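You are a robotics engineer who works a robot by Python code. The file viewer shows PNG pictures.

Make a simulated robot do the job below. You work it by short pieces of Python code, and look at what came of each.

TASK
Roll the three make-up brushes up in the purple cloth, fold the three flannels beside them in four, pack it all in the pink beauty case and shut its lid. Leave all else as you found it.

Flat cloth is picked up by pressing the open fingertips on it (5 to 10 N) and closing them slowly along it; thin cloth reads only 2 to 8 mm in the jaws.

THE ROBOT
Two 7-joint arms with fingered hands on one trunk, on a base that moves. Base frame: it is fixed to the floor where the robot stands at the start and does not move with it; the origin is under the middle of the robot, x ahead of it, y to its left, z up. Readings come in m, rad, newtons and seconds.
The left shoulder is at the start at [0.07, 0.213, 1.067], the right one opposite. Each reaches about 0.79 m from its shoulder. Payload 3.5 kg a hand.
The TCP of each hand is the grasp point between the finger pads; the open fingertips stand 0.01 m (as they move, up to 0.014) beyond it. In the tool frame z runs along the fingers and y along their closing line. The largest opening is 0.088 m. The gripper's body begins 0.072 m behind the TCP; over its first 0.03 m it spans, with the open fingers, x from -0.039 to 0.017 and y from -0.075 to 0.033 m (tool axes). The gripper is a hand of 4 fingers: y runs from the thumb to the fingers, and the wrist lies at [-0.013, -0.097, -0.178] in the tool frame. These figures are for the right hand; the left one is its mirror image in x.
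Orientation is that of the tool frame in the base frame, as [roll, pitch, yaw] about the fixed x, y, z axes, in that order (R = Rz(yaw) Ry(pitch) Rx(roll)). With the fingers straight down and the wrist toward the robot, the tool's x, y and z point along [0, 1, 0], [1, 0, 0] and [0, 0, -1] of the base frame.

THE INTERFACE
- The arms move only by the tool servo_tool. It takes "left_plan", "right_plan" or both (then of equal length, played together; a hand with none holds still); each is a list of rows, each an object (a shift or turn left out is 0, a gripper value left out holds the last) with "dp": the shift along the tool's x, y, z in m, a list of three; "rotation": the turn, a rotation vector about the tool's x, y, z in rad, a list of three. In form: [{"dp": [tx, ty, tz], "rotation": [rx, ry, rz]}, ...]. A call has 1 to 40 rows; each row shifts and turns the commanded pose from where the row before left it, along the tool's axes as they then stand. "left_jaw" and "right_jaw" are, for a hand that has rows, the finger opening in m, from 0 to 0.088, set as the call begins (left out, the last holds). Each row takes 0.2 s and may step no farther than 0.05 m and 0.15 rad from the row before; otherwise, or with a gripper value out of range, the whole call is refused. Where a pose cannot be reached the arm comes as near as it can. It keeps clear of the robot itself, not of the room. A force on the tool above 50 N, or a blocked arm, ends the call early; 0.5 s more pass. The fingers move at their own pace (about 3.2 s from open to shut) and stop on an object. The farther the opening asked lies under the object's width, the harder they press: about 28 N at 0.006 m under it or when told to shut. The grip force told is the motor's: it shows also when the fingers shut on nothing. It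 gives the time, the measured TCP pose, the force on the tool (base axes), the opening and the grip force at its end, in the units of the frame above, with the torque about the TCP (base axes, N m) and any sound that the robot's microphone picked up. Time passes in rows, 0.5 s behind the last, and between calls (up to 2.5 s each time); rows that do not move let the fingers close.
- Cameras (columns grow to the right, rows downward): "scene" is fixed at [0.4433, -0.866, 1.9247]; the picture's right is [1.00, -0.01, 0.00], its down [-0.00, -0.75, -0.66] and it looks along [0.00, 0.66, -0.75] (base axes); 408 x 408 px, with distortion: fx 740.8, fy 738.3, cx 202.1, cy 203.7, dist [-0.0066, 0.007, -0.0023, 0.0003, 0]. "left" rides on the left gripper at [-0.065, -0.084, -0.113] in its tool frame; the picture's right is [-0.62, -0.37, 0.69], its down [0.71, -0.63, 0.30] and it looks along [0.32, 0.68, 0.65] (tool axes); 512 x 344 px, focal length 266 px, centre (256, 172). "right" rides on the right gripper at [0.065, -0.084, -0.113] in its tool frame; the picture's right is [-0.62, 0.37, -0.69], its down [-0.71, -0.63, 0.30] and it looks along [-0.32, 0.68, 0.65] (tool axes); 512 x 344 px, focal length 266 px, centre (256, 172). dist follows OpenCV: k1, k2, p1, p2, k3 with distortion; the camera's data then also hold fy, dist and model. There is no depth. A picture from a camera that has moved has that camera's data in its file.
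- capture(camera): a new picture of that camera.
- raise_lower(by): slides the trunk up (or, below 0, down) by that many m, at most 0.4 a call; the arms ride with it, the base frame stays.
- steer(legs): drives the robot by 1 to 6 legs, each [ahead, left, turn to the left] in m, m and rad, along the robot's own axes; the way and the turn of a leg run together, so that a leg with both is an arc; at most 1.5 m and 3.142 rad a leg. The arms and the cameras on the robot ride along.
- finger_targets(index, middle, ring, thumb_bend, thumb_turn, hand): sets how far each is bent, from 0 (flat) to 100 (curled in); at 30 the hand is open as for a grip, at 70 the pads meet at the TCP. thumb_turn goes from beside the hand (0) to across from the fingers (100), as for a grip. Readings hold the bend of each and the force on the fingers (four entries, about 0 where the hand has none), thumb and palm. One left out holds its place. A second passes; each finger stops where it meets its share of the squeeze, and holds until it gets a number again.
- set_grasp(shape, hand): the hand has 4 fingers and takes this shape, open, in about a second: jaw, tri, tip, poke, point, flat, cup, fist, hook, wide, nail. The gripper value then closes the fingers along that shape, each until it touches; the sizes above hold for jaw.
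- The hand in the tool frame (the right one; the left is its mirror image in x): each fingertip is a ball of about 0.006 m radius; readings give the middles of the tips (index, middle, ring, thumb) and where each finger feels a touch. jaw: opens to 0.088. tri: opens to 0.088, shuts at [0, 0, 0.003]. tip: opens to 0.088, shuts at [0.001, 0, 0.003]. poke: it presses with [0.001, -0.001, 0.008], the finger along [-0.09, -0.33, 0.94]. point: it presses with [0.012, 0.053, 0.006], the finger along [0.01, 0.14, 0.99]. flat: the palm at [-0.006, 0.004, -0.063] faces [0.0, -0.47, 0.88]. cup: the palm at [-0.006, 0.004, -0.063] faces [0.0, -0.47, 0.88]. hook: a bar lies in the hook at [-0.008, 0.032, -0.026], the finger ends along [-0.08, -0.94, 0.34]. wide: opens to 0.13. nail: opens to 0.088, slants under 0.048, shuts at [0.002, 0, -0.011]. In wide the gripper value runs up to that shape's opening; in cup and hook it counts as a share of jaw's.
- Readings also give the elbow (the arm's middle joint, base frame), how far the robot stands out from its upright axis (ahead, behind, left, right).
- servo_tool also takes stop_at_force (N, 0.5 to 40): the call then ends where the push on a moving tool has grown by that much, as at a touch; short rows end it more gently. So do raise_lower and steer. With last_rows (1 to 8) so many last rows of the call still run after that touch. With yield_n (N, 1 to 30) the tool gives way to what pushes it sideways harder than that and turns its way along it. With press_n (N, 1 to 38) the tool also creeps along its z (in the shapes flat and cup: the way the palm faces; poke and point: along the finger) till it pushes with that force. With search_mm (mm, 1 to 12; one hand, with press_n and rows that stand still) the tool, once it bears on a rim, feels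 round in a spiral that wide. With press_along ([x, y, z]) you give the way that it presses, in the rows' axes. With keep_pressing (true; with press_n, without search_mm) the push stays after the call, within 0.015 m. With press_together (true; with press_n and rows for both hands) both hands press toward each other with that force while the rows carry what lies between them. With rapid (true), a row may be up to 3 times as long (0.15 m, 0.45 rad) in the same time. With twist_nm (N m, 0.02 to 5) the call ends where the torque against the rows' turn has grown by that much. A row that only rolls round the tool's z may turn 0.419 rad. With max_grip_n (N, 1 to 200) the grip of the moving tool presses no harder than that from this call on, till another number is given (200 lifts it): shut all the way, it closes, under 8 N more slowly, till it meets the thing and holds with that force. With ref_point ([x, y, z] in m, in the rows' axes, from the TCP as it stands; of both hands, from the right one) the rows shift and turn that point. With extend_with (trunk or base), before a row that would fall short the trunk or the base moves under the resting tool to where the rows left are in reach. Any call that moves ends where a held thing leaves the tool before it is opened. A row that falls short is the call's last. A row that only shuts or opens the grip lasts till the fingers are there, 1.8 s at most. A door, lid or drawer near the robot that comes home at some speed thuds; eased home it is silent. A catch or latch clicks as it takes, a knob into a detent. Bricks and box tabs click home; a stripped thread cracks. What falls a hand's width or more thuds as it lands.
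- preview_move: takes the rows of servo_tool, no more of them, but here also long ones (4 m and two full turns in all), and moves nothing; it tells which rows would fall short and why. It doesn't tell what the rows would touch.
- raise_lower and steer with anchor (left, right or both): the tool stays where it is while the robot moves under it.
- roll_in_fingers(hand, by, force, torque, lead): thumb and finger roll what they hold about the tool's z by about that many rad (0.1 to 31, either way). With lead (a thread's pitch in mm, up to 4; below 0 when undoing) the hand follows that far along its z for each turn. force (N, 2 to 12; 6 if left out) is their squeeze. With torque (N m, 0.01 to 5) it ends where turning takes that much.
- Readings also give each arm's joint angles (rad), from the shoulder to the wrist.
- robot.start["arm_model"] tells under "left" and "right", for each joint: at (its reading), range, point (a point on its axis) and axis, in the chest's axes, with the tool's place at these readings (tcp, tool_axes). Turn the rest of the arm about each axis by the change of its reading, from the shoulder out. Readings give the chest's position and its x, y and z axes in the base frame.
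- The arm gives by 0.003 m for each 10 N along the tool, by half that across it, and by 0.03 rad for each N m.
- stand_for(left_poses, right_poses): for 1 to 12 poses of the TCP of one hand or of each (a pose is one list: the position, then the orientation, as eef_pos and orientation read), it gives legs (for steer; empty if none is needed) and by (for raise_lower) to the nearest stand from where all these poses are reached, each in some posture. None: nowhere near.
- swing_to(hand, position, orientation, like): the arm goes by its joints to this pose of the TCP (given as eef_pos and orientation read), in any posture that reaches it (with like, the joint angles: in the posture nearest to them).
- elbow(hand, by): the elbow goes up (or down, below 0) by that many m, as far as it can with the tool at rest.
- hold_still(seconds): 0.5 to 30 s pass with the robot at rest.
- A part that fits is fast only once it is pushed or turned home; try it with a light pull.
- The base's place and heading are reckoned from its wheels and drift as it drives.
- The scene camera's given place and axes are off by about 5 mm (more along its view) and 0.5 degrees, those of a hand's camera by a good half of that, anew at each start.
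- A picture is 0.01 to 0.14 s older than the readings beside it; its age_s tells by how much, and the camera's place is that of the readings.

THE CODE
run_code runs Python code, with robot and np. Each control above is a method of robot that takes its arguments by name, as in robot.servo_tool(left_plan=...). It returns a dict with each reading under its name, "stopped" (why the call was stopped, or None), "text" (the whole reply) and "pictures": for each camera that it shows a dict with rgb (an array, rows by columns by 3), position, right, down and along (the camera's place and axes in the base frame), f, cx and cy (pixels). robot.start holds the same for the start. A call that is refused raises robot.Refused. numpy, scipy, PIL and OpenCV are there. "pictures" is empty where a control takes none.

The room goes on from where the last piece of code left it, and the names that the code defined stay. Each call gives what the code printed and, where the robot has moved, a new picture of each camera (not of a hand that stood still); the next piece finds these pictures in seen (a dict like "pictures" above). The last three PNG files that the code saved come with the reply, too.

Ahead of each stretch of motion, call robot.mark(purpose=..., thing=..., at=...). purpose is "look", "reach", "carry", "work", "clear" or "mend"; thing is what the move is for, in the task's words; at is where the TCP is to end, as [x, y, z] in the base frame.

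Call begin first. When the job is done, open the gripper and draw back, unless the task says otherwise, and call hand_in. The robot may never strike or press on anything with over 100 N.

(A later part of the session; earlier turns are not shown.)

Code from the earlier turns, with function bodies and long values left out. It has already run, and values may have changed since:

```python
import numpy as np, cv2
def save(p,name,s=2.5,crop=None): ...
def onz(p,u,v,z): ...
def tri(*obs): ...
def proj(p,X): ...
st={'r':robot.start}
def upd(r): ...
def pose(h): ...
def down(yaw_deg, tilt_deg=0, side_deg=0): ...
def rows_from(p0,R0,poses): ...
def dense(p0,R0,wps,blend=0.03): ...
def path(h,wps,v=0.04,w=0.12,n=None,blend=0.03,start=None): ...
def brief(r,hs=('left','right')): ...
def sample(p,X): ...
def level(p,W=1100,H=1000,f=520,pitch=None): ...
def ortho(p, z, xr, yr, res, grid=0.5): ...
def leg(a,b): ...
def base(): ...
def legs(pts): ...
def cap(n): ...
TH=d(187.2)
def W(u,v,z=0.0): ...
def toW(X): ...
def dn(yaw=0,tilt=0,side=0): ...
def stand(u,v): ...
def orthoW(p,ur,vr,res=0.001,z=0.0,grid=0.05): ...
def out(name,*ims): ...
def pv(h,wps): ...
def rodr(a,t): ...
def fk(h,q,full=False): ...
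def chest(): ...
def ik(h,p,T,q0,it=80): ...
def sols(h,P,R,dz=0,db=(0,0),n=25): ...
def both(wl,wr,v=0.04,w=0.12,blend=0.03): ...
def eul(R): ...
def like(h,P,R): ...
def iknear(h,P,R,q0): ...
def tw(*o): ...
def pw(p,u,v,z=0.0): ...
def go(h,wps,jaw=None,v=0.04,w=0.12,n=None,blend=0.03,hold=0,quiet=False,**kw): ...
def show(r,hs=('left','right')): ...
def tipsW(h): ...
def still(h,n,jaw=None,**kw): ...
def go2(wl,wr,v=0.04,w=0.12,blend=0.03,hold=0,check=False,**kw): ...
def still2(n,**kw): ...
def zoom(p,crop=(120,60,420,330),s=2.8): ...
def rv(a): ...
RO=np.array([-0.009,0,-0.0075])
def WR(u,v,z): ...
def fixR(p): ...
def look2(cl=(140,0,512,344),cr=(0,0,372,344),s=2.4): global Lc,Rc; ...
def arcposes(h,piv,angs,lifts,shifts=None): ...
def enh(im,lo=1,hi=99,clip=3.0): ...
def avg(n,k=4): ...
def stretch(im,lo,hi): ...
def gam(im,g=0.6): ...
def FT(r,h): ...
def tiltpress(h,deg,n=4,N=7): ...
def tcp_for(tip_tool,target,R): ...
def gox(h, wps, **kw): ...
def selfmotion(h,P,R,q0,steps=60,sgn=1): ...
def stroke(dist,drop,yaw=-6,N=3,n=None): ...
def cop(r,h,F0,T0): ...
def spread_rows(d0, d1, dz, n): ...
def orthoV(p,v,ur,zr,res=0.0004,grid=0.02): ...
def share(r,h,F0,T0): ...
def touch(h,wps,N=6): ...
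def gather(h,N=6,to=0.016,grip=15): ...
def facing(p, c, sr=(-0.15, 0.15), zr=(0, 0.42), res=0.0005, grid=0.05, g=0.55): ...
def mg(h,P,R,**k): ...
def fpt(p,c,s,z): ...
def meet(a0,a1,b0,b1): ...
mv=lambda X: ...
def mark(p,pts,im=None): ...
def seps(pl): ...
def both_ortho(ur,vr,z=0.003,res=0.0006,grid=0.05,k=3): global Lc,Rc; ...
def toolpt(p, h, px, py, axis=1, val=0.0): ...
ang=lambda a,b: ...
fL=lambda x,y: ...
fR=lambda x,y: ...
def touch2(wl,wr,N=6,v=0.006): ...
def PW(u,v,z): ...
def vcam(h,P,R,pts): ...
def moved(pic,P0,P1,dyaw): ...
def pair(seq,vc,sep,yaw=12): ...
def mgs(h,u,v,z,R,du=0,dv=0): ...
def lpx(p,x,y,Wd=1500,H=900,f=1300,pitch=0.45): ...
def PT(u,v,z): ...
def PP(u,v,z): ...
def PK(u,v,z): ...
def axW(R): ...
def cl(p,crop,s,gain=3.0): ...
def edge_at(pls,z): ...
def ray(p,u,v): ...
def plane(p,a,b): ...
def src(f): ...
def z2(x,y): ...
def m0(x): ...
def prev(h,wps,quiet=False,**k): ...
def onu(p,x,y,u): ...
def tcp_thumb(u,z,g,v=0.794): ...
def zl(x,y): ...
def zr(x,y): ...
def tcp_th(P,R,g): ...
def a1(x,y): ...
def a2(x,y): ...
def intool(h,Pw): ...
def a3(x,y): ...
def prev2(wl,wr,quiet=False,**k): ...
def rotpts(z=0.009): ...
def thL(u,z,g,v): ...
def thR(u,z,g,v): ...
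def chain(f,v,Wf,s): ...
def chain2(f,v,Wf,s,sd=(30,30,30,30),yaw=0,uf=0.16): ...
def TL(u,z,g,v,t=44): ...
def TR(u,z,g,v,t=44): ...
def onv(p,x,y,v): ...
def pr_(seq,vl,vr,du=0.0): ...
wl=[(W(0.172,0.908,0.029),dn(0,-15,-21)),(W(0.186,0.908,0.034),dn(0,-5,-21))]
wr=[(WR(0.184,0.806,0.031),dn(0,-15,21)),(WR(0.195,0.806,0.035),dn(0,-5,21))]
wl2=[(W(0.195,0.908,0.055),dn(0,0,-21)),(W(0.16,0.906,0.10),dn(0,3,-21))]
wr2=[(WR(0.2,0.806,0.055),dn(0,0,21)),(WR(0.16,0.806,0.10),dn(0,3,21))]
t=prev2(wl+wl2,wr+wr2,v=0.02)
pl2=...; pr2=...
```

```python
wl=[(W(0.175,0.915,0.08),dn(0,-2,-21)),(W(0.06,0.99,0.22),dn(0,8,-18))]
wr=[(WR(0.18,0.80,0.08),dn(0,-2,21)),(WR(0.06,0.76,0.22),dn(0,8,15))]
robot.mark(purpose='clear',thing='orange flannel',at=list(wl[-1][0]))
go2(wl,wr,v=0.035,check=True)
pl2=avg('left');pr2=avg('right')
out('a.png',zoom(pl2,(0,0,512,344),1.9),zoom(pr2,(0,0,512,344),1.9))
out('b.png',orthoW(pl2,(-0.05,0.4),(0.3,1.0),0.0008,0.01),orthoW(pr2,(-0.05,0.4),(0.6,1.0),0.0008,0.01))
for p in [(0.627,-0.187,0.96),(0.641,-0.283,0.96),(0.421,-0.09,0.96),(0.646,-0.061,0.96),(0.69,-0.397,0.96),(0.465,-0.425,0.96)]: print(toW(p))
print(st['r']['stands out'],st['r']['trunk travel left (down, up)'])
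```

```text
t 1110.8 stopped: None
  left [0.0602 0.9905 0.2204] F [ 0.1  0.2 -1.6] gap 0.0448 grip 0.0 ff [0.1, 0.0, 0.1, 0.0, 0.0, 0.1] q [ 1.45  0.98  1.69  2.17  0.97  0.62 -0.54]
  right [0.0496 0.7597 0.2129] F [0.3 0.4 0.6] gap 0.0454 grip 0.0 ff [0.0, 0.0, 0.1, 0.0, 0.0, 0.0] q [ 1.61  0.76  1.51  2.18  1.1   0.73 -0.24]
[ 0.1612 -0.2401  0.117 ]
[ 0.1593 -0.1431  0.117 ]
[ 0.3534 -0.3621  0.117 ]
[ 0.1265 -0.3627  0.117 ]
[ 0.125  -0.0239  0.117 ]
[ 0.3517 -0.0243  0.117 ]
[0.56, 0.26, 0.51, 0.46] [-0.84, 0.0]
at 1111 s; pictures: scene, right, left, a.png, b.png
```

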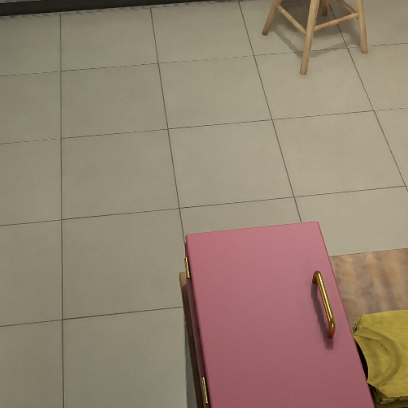

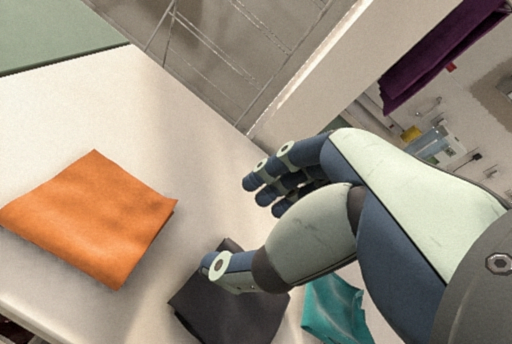

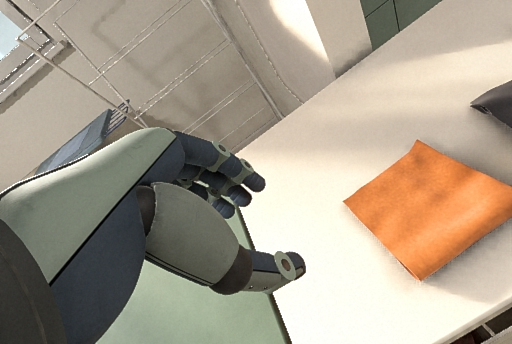

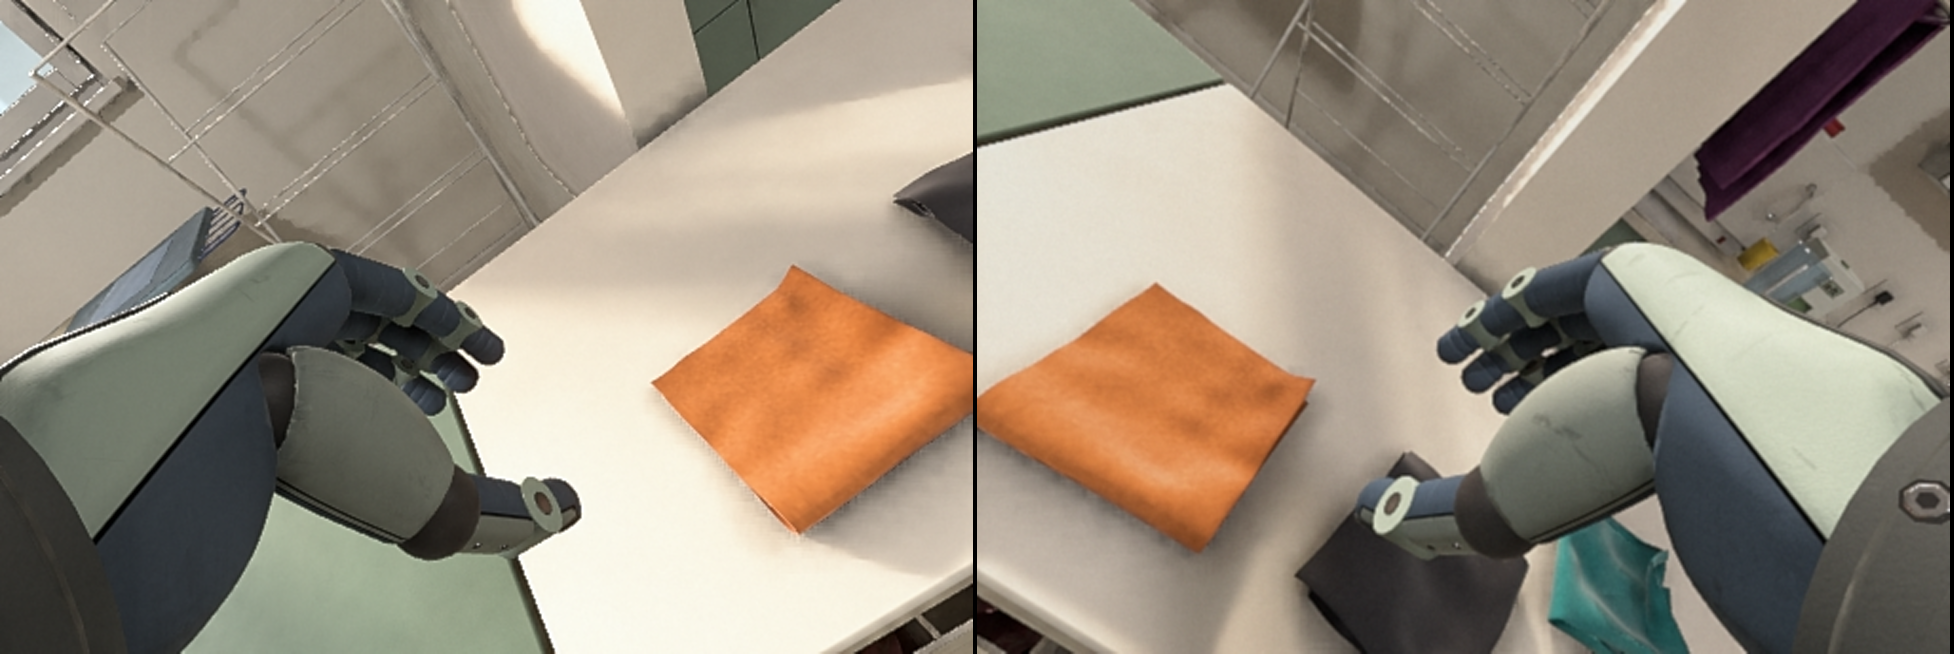

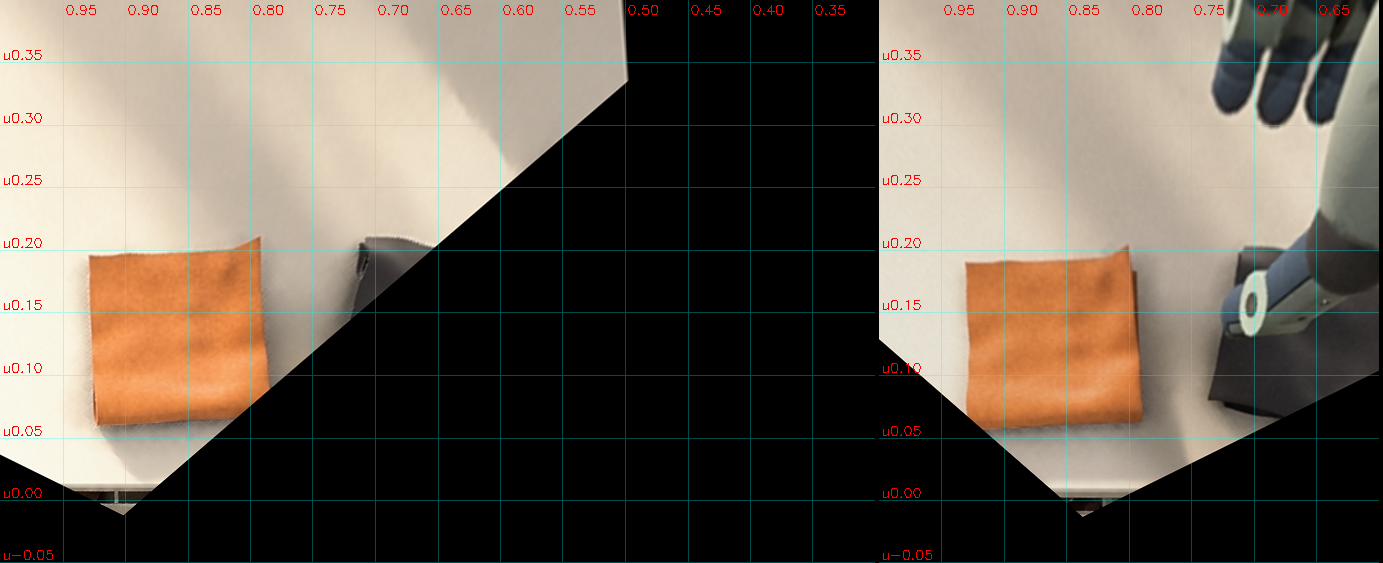

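```python
robot.mark(purpose='reach',thing='pink beauty case',at=list(WR(0.06,-0.28,0.22)))
r=upd(robot.steer(legs=legs([stand(-0.443,0.44)])));show(r);print(toW([*base()[:2],0]),np.degrees(base()[2]-TH)%360)
pl3=avg('left');pr3=avg('right')
out('a.png',zoom(pl3,(0,0,512,344),1.9),zoom(pr3,(0,0,512,344),1.9))
out('b.png',orthoW(pl3,(0,0.4),(0.25,0.75),0.0006,0.01),orthoW(pr3,(0,0.4),(0.25,0.75),0.0006,0.01))
```

```text
t 1114.0 stopped: None
  left [0.0612 0.5684 0.2203] F [ 0.   0.2 -1.5] gap 0.0448 grip 0.2 ff [0.1, 0.0, 0.1, 0.0, 0.0, 0.0] q [ 1.45  0.98  1.69  2.17  0.97  0.62 -0.54]
  right [0.0472 0.3377 0.2128] F [0.4 0.6 0.6] gap 0.0454 grip 0.1 ff [0.0, 0.0, 0.1, 0.0, 0.1, 0.1] q [ 1.61  0.76  1.51  2.18  1.1   0.73 -0.24]
[-0.4452  0.4371 -0.843 ] 359.480266972926
at 1114 s; pictures: scene, right, left, a.png, b.png
```

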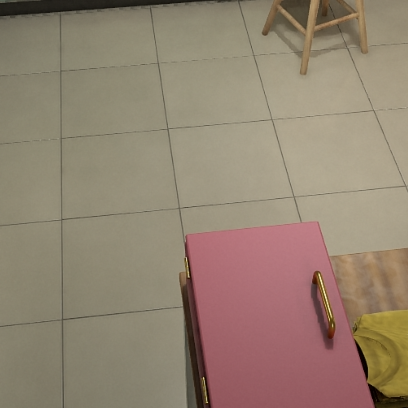

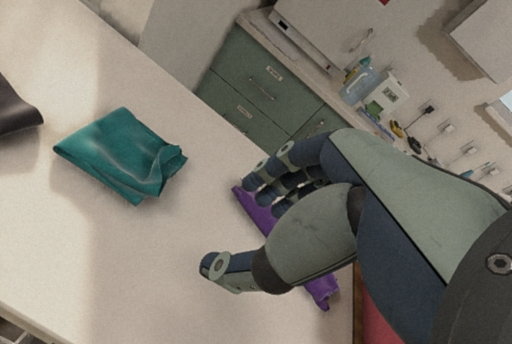

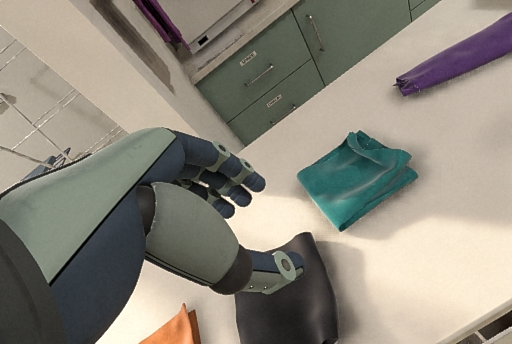

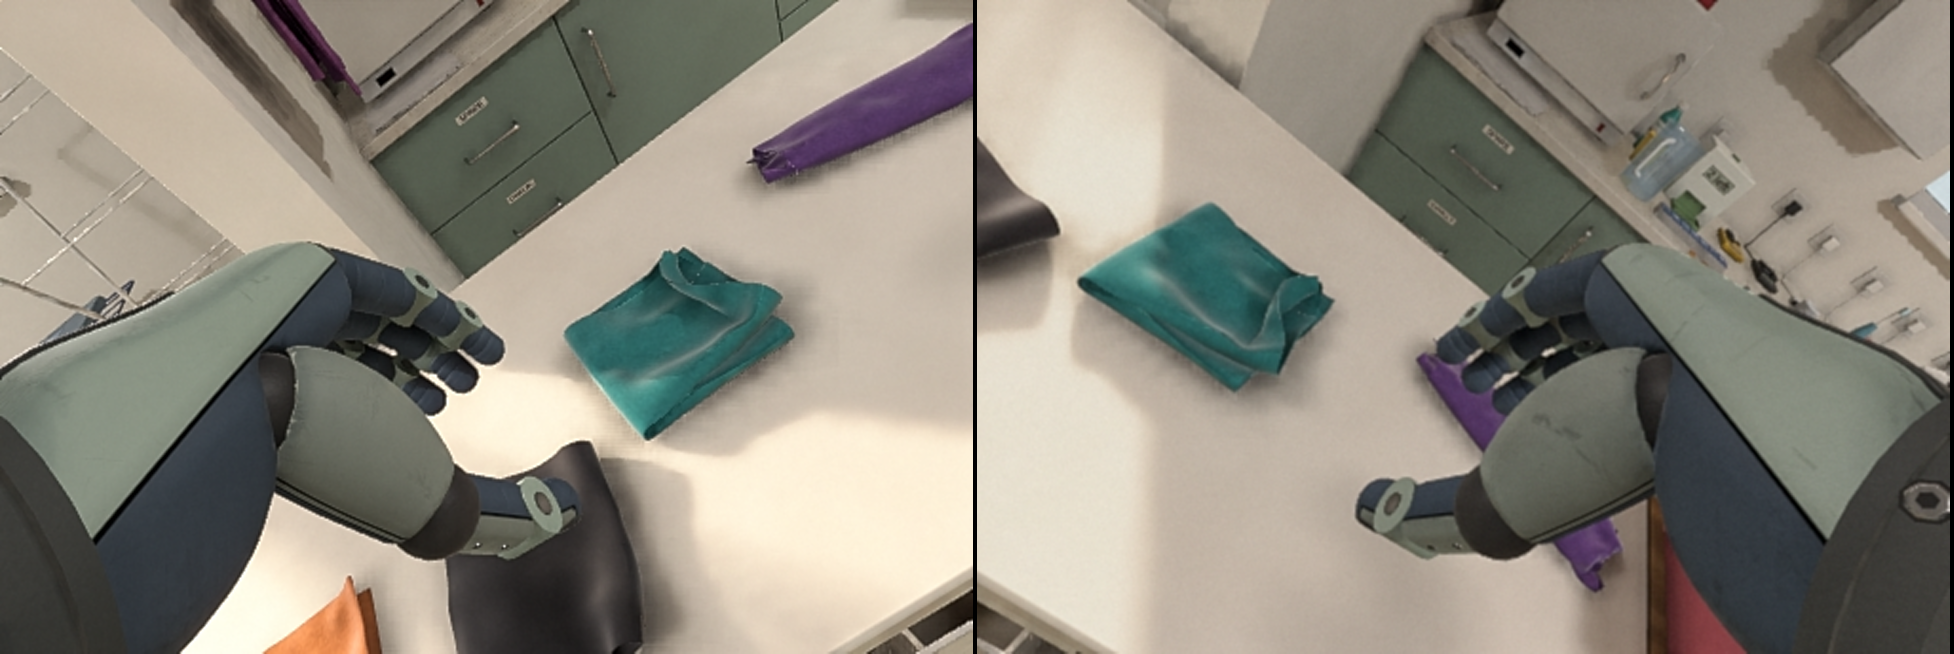

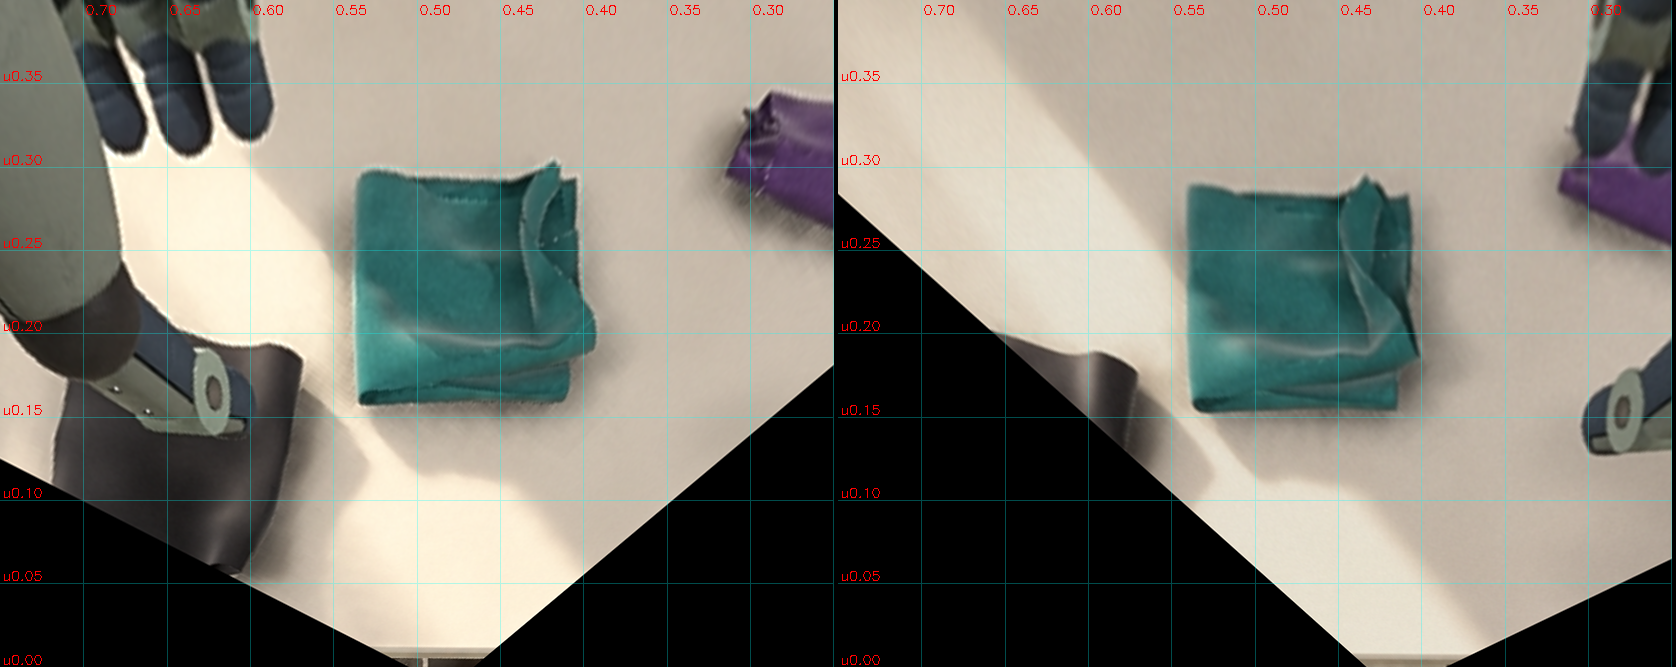

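```python
r=upd(robot.steer(legs=legs([stand(-0.425,-0.19)])));show(r);print(r['text'][:200]);print(toW([*base()[:2],0]),np.degrees(base()[2]-TH)%360)
pl4=avg('left');pr4=avg('right');ps4=avg('scene')
out('a.png',zoom(pl4,(0,0,512,344),1.9),zoom(pr4,(0,0,512,344),1.9))
out('b.png',orthoW(pl4,(0,0.45),(-0.45,0.05),0.0006,0.117),orthoW(pr4,(0,0.45),(-0.45,0.05),0.0006,0.117))
```

```text
t 1118.1 stopped: None
  left [ 0.0792 -0.0657  0.2202] F [ 0.1  0.3 -1.4] gap 0.0448 grip 0.1 ff [0.0, 0.0, 0.0, 0.1, 0.1, 0.1] q [ 1.45  0.98  1.69  2.17  0.97  0.62 -0.54]
  right [ 0.0664 -0.2964  0.2126] F [0.7 0.5 0.8] gap 0.0454 grip 0.1 ff [0.0, 0.0, 0.0, 0.1, 0.1, 0.1] q [ 1.61  0.75  1.51  2.18  1.1   0.73 -0.24]
t: 1118.1
left_eef_pos: [0.7302, -0.3497, 1.0632]
left_orientation: [2.995, 0.309, -1.501]
left_force: [-0.1, -0.3, -1.4]
left_ft_torque: [0.09, 0.09, -0.01]
left_finger_gap: 0.0448
left_gripper_force
[-0.4249 -0.2028 -0.843 ] 359.7667458704914
at 1118 s; pictures: scene, right, left, a.png, b.png
```

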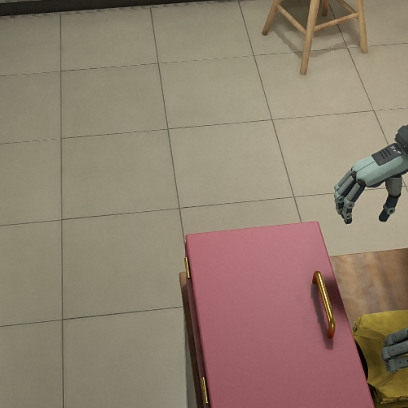

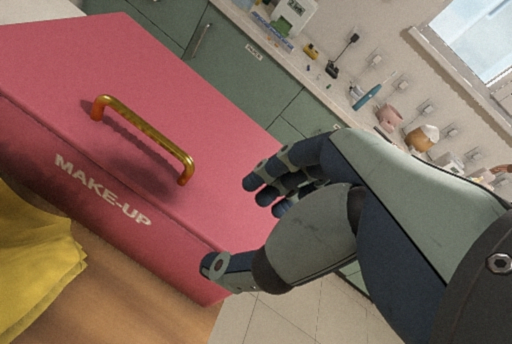

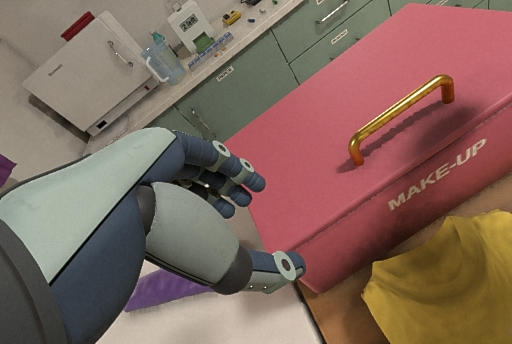

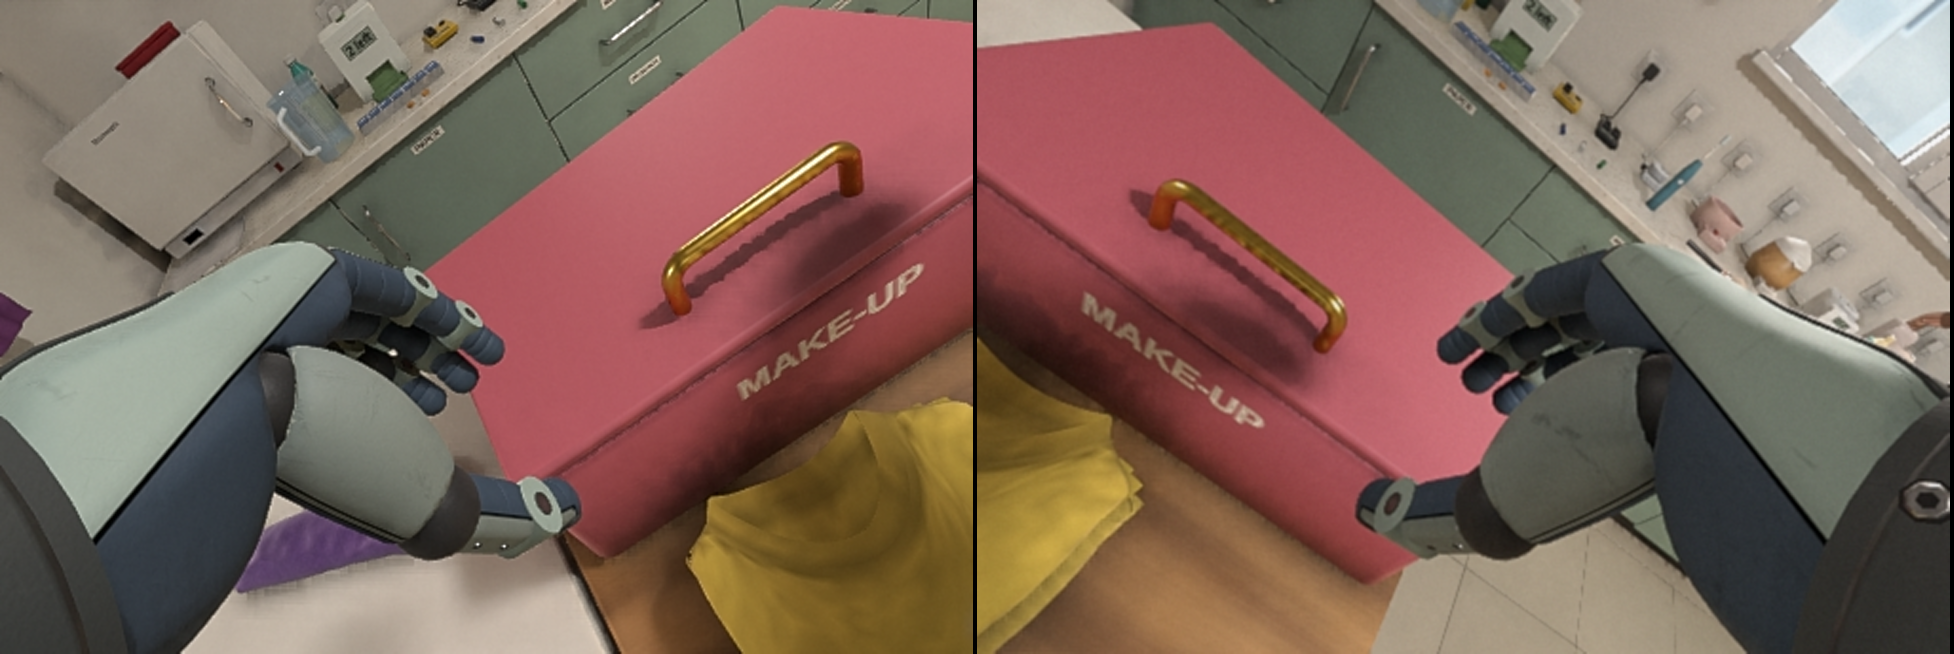

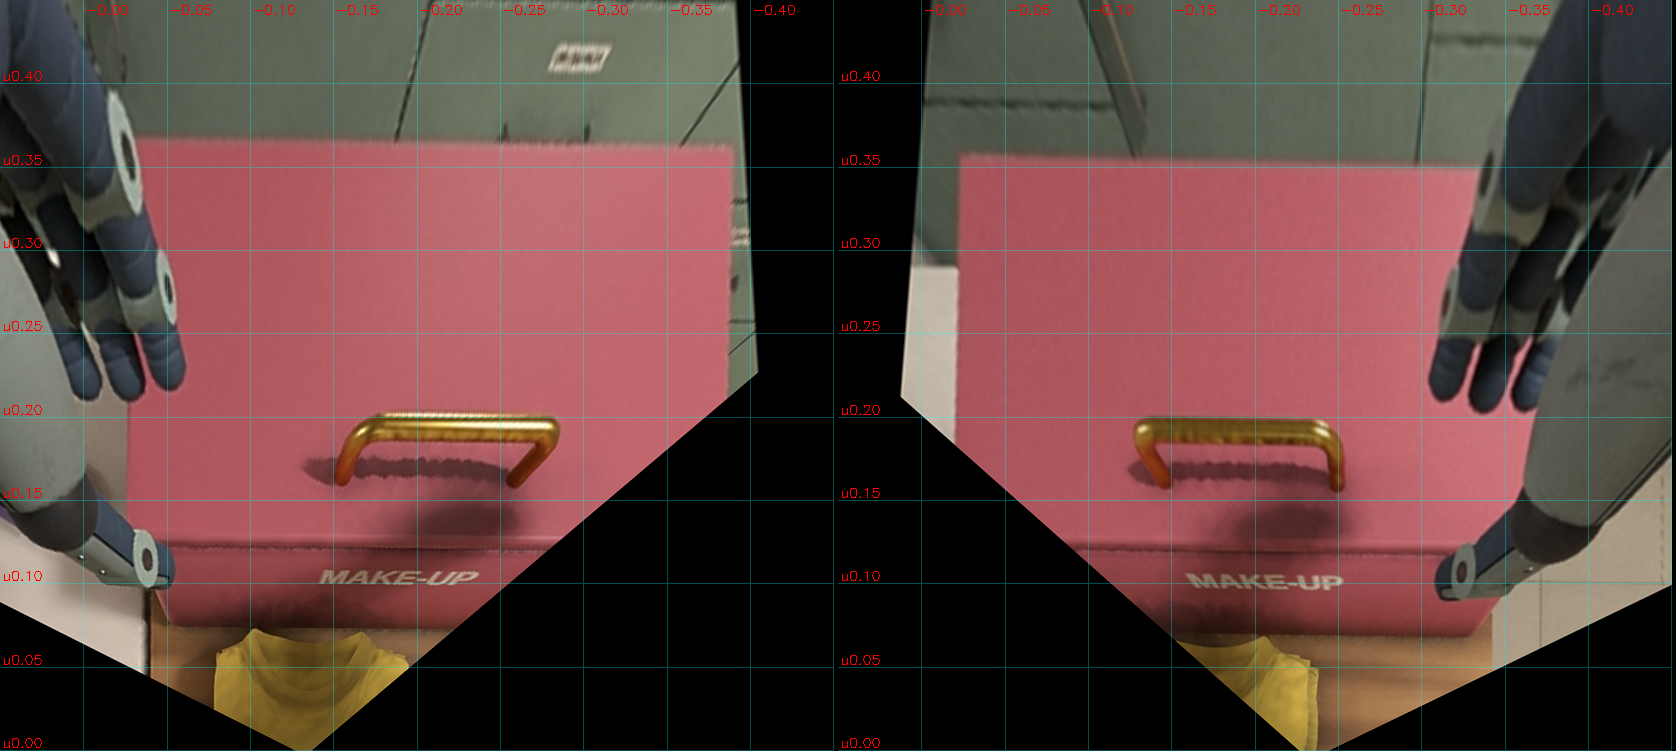

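```python
out('a.png',zoom(pl4,(335,60,475,185),6),zoom(pr4,(75,80,215,205),6))
out('b.png',zoom(ps4,(170,210,408,408),4.5))
print('footL',tw((pl4,358.5,162),(pr4,96.5,118)))
print('footR',tw((pl4,448,99.5),(pr4,182.5,182)))
print('cornerL',tw((pl4,356,140),(pr4,103,98)))
print('cornerR',tw((pl4,446,78.5),(pr4,190,160.5)))
print('M',tw((pl4,391,209),(pr4,55.5,164)))
```

```text
footL (array([ 0.1551, -0.1518,  0.1256]), [0.0008, 0.0008])
footR (array([ 0.1537, -0.2512,  0.1263]), [0.0007, 0.0007])
cornerL (array([ 0.1497, -0.156 ,  0.1577]), [0.001, 0.001])
cornerR (array([ 0.149 , -0.2456,  0.1584]), [0.0013, 0.0013])
M (array([ 0.1184, -0.1496,  0.0831]), [0.0015, 0.0015])
at 1118 s; pictures: a.png, b.png
```

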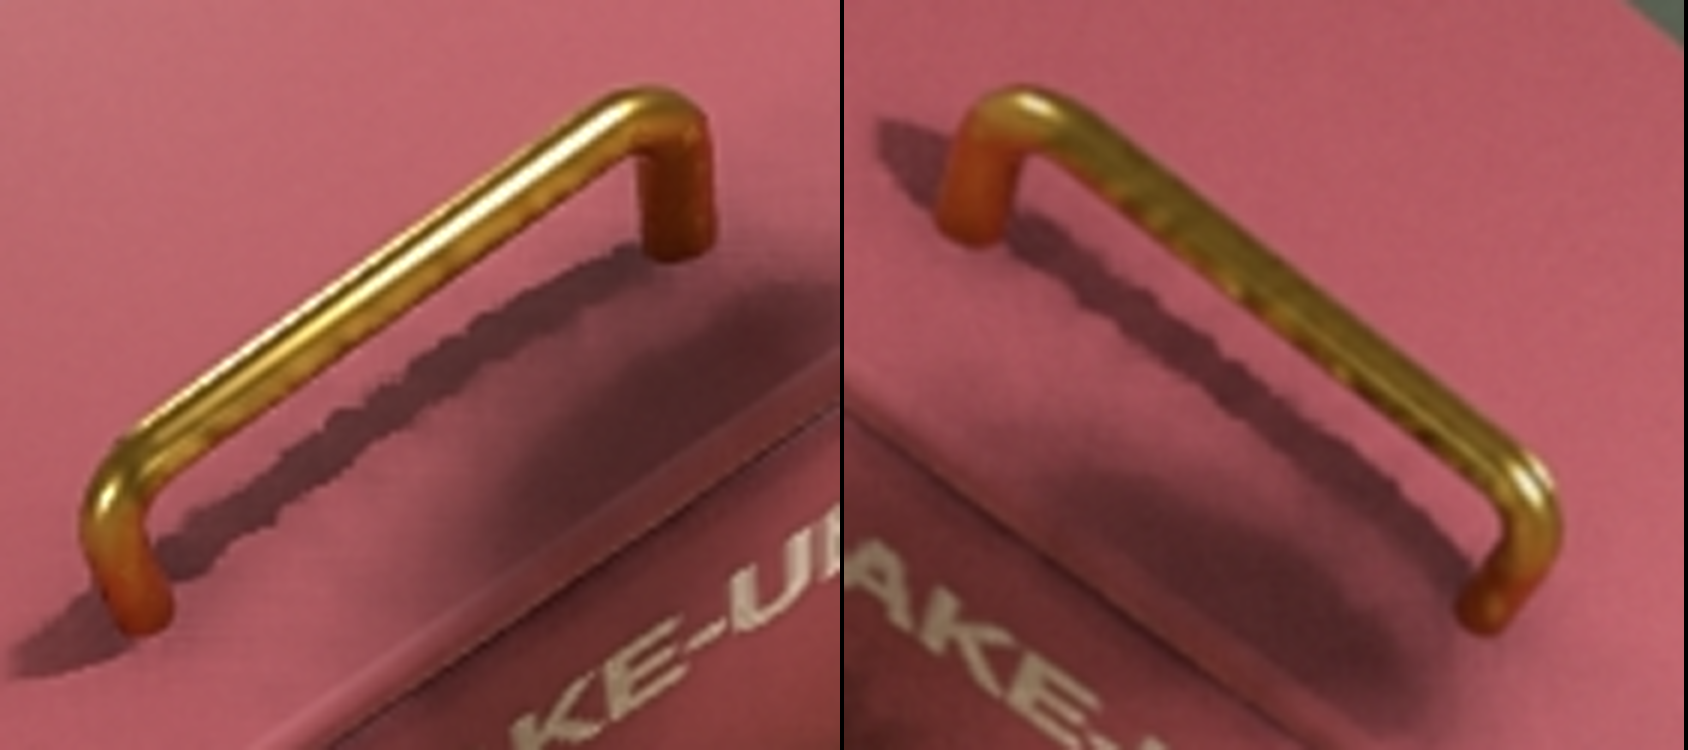

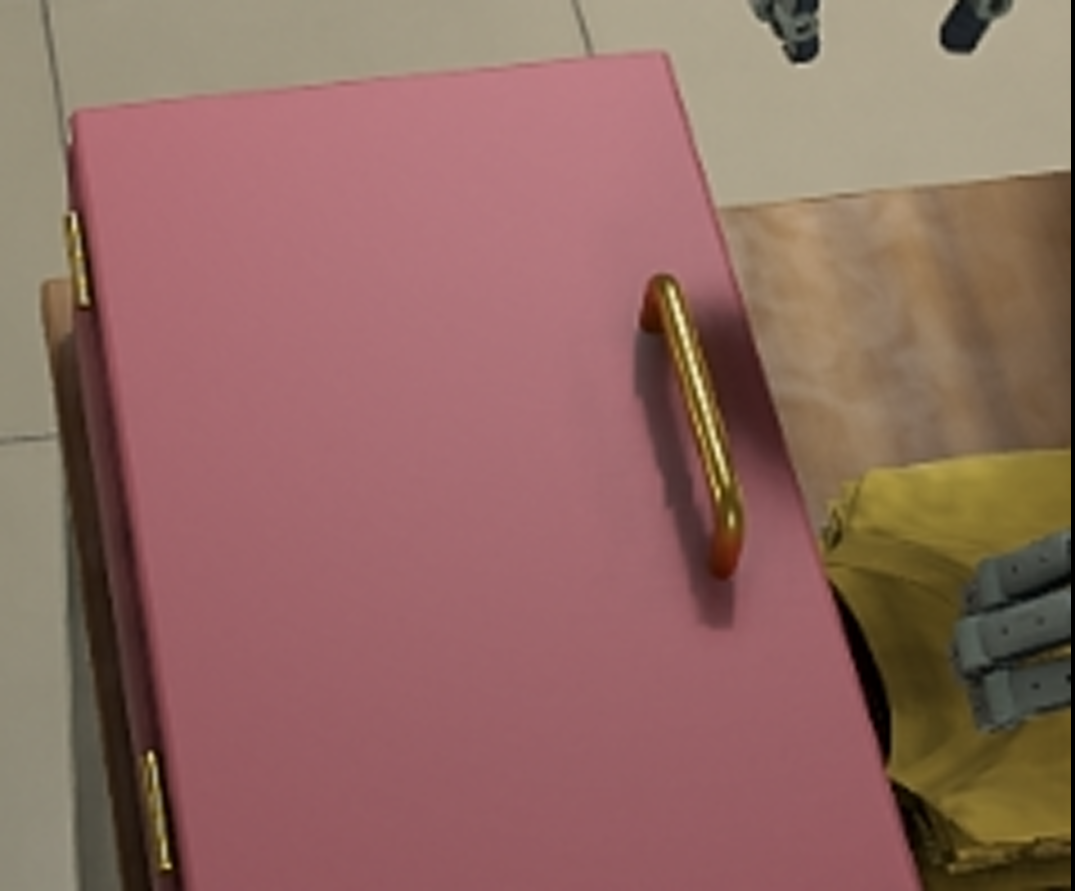

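```python
robot.mark(purpose='reach',thing='pink beauty case',at=list(WR(0.152,-0.21,0.15)))
r=upd(robot.steer(legs=legs([stand(-0.382,-0.197)])));show(r);print(toW([*base()[:2],0]),np.degrees(base()[2]-TH)%360)
pl5=avg('left');pr5=avg('right');ps5=avg('scene')
out('a.png',zoom(pl5,(0,0,512,344),1.9),zoom(pr5,(0,0,512,344),1.9))
out('b.png',orthoW(pl5,(0.05,0.4),(-0.42,0.02),0.0005,0.123),orthoW(pr5,(0.05,0.4),(-0.42,0.02),0.0005,0.123))
out('c.png',orthoW(ps5,(0.05,0.4),(-0.42,0.02),0.0005,0.123))
```

```text
t 1119.7 stopped: None
  left [ 0.1242 -0.0568  0.2191] F [-0.2  0.1 -1.8] gap 0.0448 grip 0.1 ff [0.0, 0.0, 0.1, 0.1, 0.1, 0.0] q [ 1.45  0.98  1.69  2.17  0.97  0.62 -0.54]
  right [ 0.1122 -0.2874  0.2117] F [0.9 0.7 0.3] gap 0.0454 grip 0.2 ff [0.0, 0.1, 0.0, 0.1, 0.0, 0.0] q [ 1.61  0.75  1.51  2.18  1.1   0.73 -0.24]
[-0.3843 -0.1971 -0.843 ] 359.88133742951754
at 1120 s; pictures: scene, right, left, a.png, b.png, c.png
```

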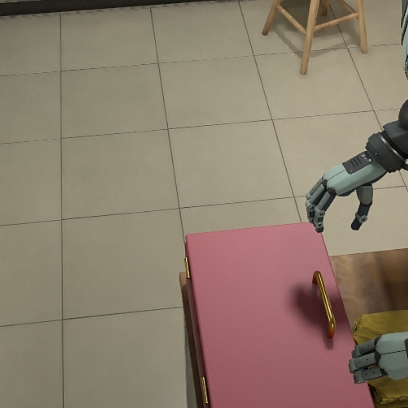

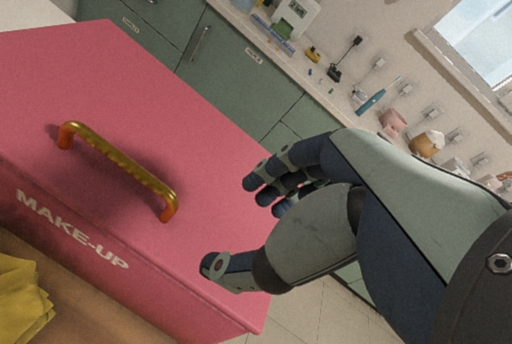

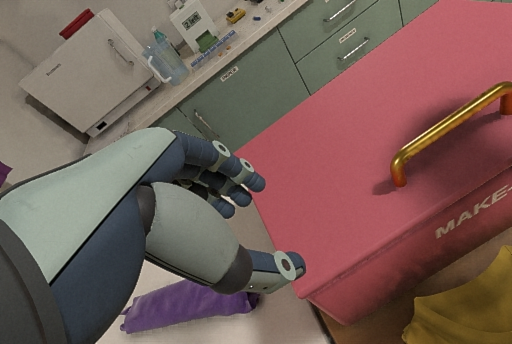

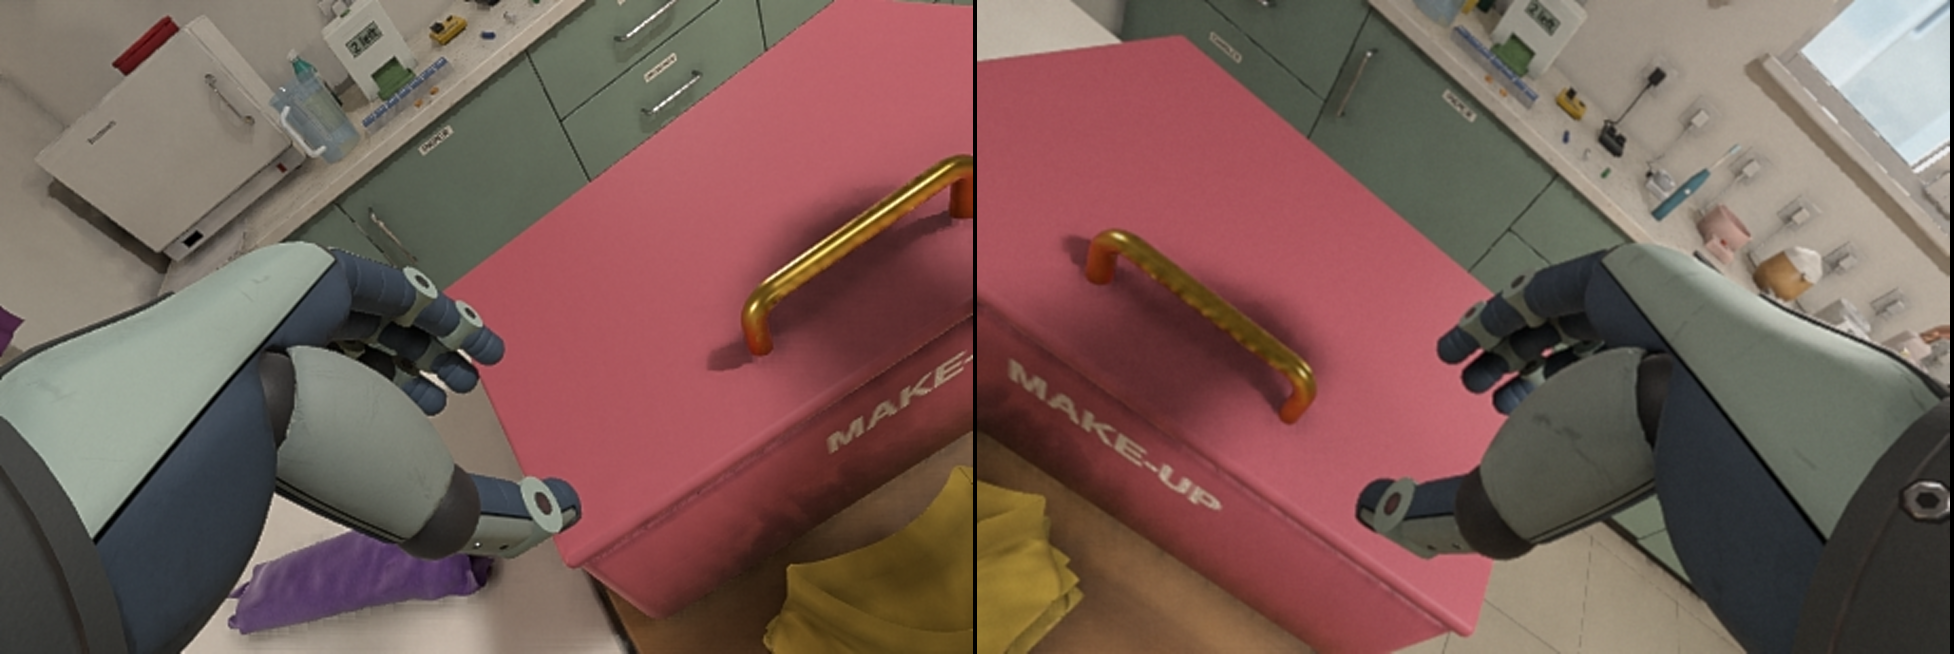

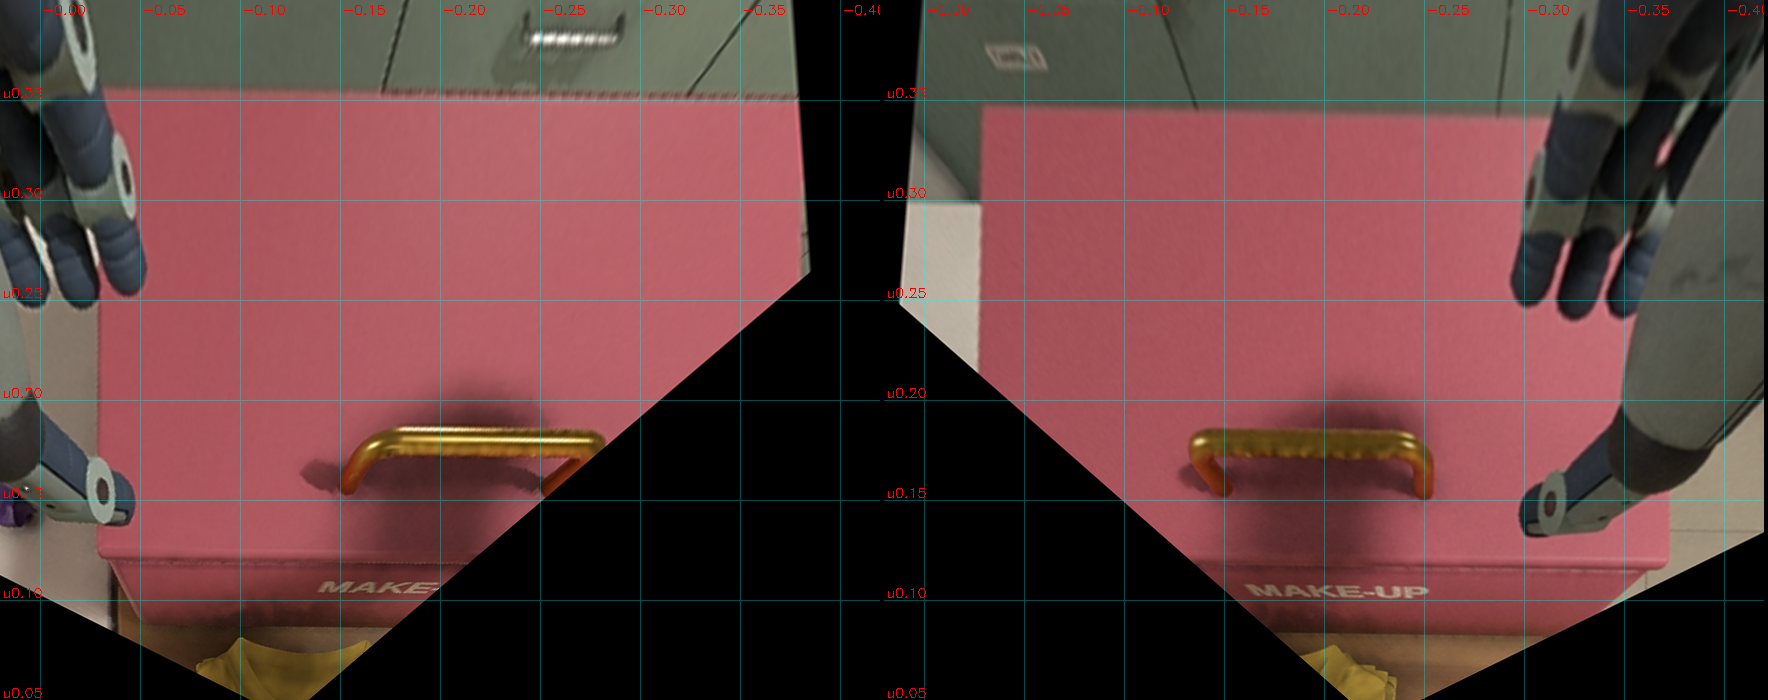

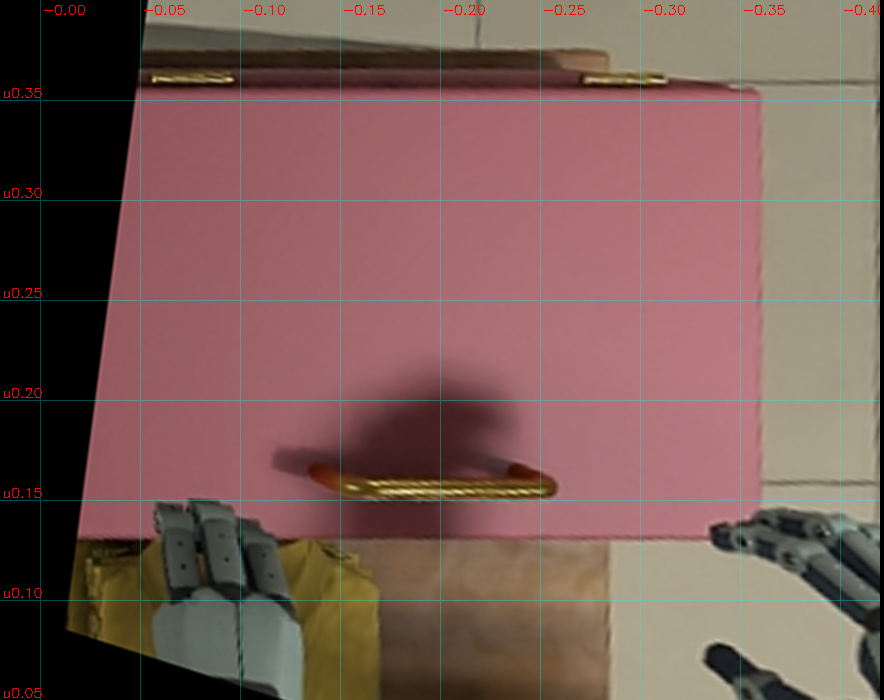

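```python
HG=np.array([0.35,0.116])
def lidpt(a,b,th):
    # a: from hinge toward the front edge, b: out of the lid's outer face
    t=np.radians(th);return HG+a*np.array([-np.cos(t),np.sin(t)])+b*np.array([np.sin(t),np.cos(t)])
def barpose(th,t0=25,slip=0.0,v=-0.207,d=0.006):
    p=lidpt(0.195,0.039,th);tl=t0-th*(1-slip);a=np.radians(tl)
    return (WR(p[0]+d*np.sin(a),v,p[1]-d*np.cos(a)),dn(0,tl,3))
def edgepose(th,tl,a=0.215,b=0.003,v=-0.07,s=-18):
    p=lidpt(a,b,th);return (W(p[0],v,p[1]),dn(0,tl,s))
wr=[(WR(0.135,-0.215,0.195),dn(0,23,5)),(WR(0.147,-0.207,0.172),dn(0,25,3))]
wl=[edgepose(40,48,a=0.275)]
print(prev('right',wr+[barpose(0)]+[barpose(t) for t in (10,20,30,40)]+[(WR(0.23,-0.22,0.33),dn(0,-5,3)),(WR(0.1,-0.33,0.33),dn(0,15,10))],v=0.03))
print(prev('left',wl+[edgepose(40,50)]+[edgepose(t,50-(t-40)*0.45) for t in (55,70,85,100,112)],v=0.03))
robot.mark(purpose='reach',thing='pink beauty case',at=list(barpose(0)[0]))
go2(wl,wr,v=0.02,w=0.1,blend=0.012,check=True,right_jaw=0.032,left_jaw=0.04)
pl6=avg('left');pr6=avg('right');ps6=avg('scene')
out('a.png',zoom(pl6,(0,0,512,344),1.9),zoom(pr6,(0,0,512,344),1.9))
```

```text
19 every row is in reach
every row is in reach
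18 left hand would fall short: row 18 (row 18: the arm is stretched; short by 0.008 m and 0.017 rad; no clear posture reaches the last pose from here; it does with the base 0.1 m ahead and 0.0 to the lef
left hand would fall short: row 18 (row 18: the arm is stretched; short by 0.008 m and 0.017 rad; no clear posture reaches the last pose from here; it does with the base 0.1 m ahead and 0.0 to the left; with extend_with the robot looks for a place from which the rows are in reach)
t 1122.6 stopped: None
  left [ 0.1404 -0.0704  0.2956] F [-0.1  0.3 -1.8] gap 0.04 grip 0.1 ff [0.0, 0.1, 0.0, 0.0, 0.1, 0.0] q [ 1.01  1.01  1.58  2.34 -0.81  0.88 -2.19]
  right [ 0.1373 -0.2087  0.1652] F [0.4 0.5 0.3] gap 0.0327 grip 0.0 ff [0.0, 0.0, 0.0, 0.0, 0.1, 0.0] q [1.74 0.05 1.03 1.9  1.33 1.06 0.43]
at 1123 s; pictures: scene, right, left, a.png
```

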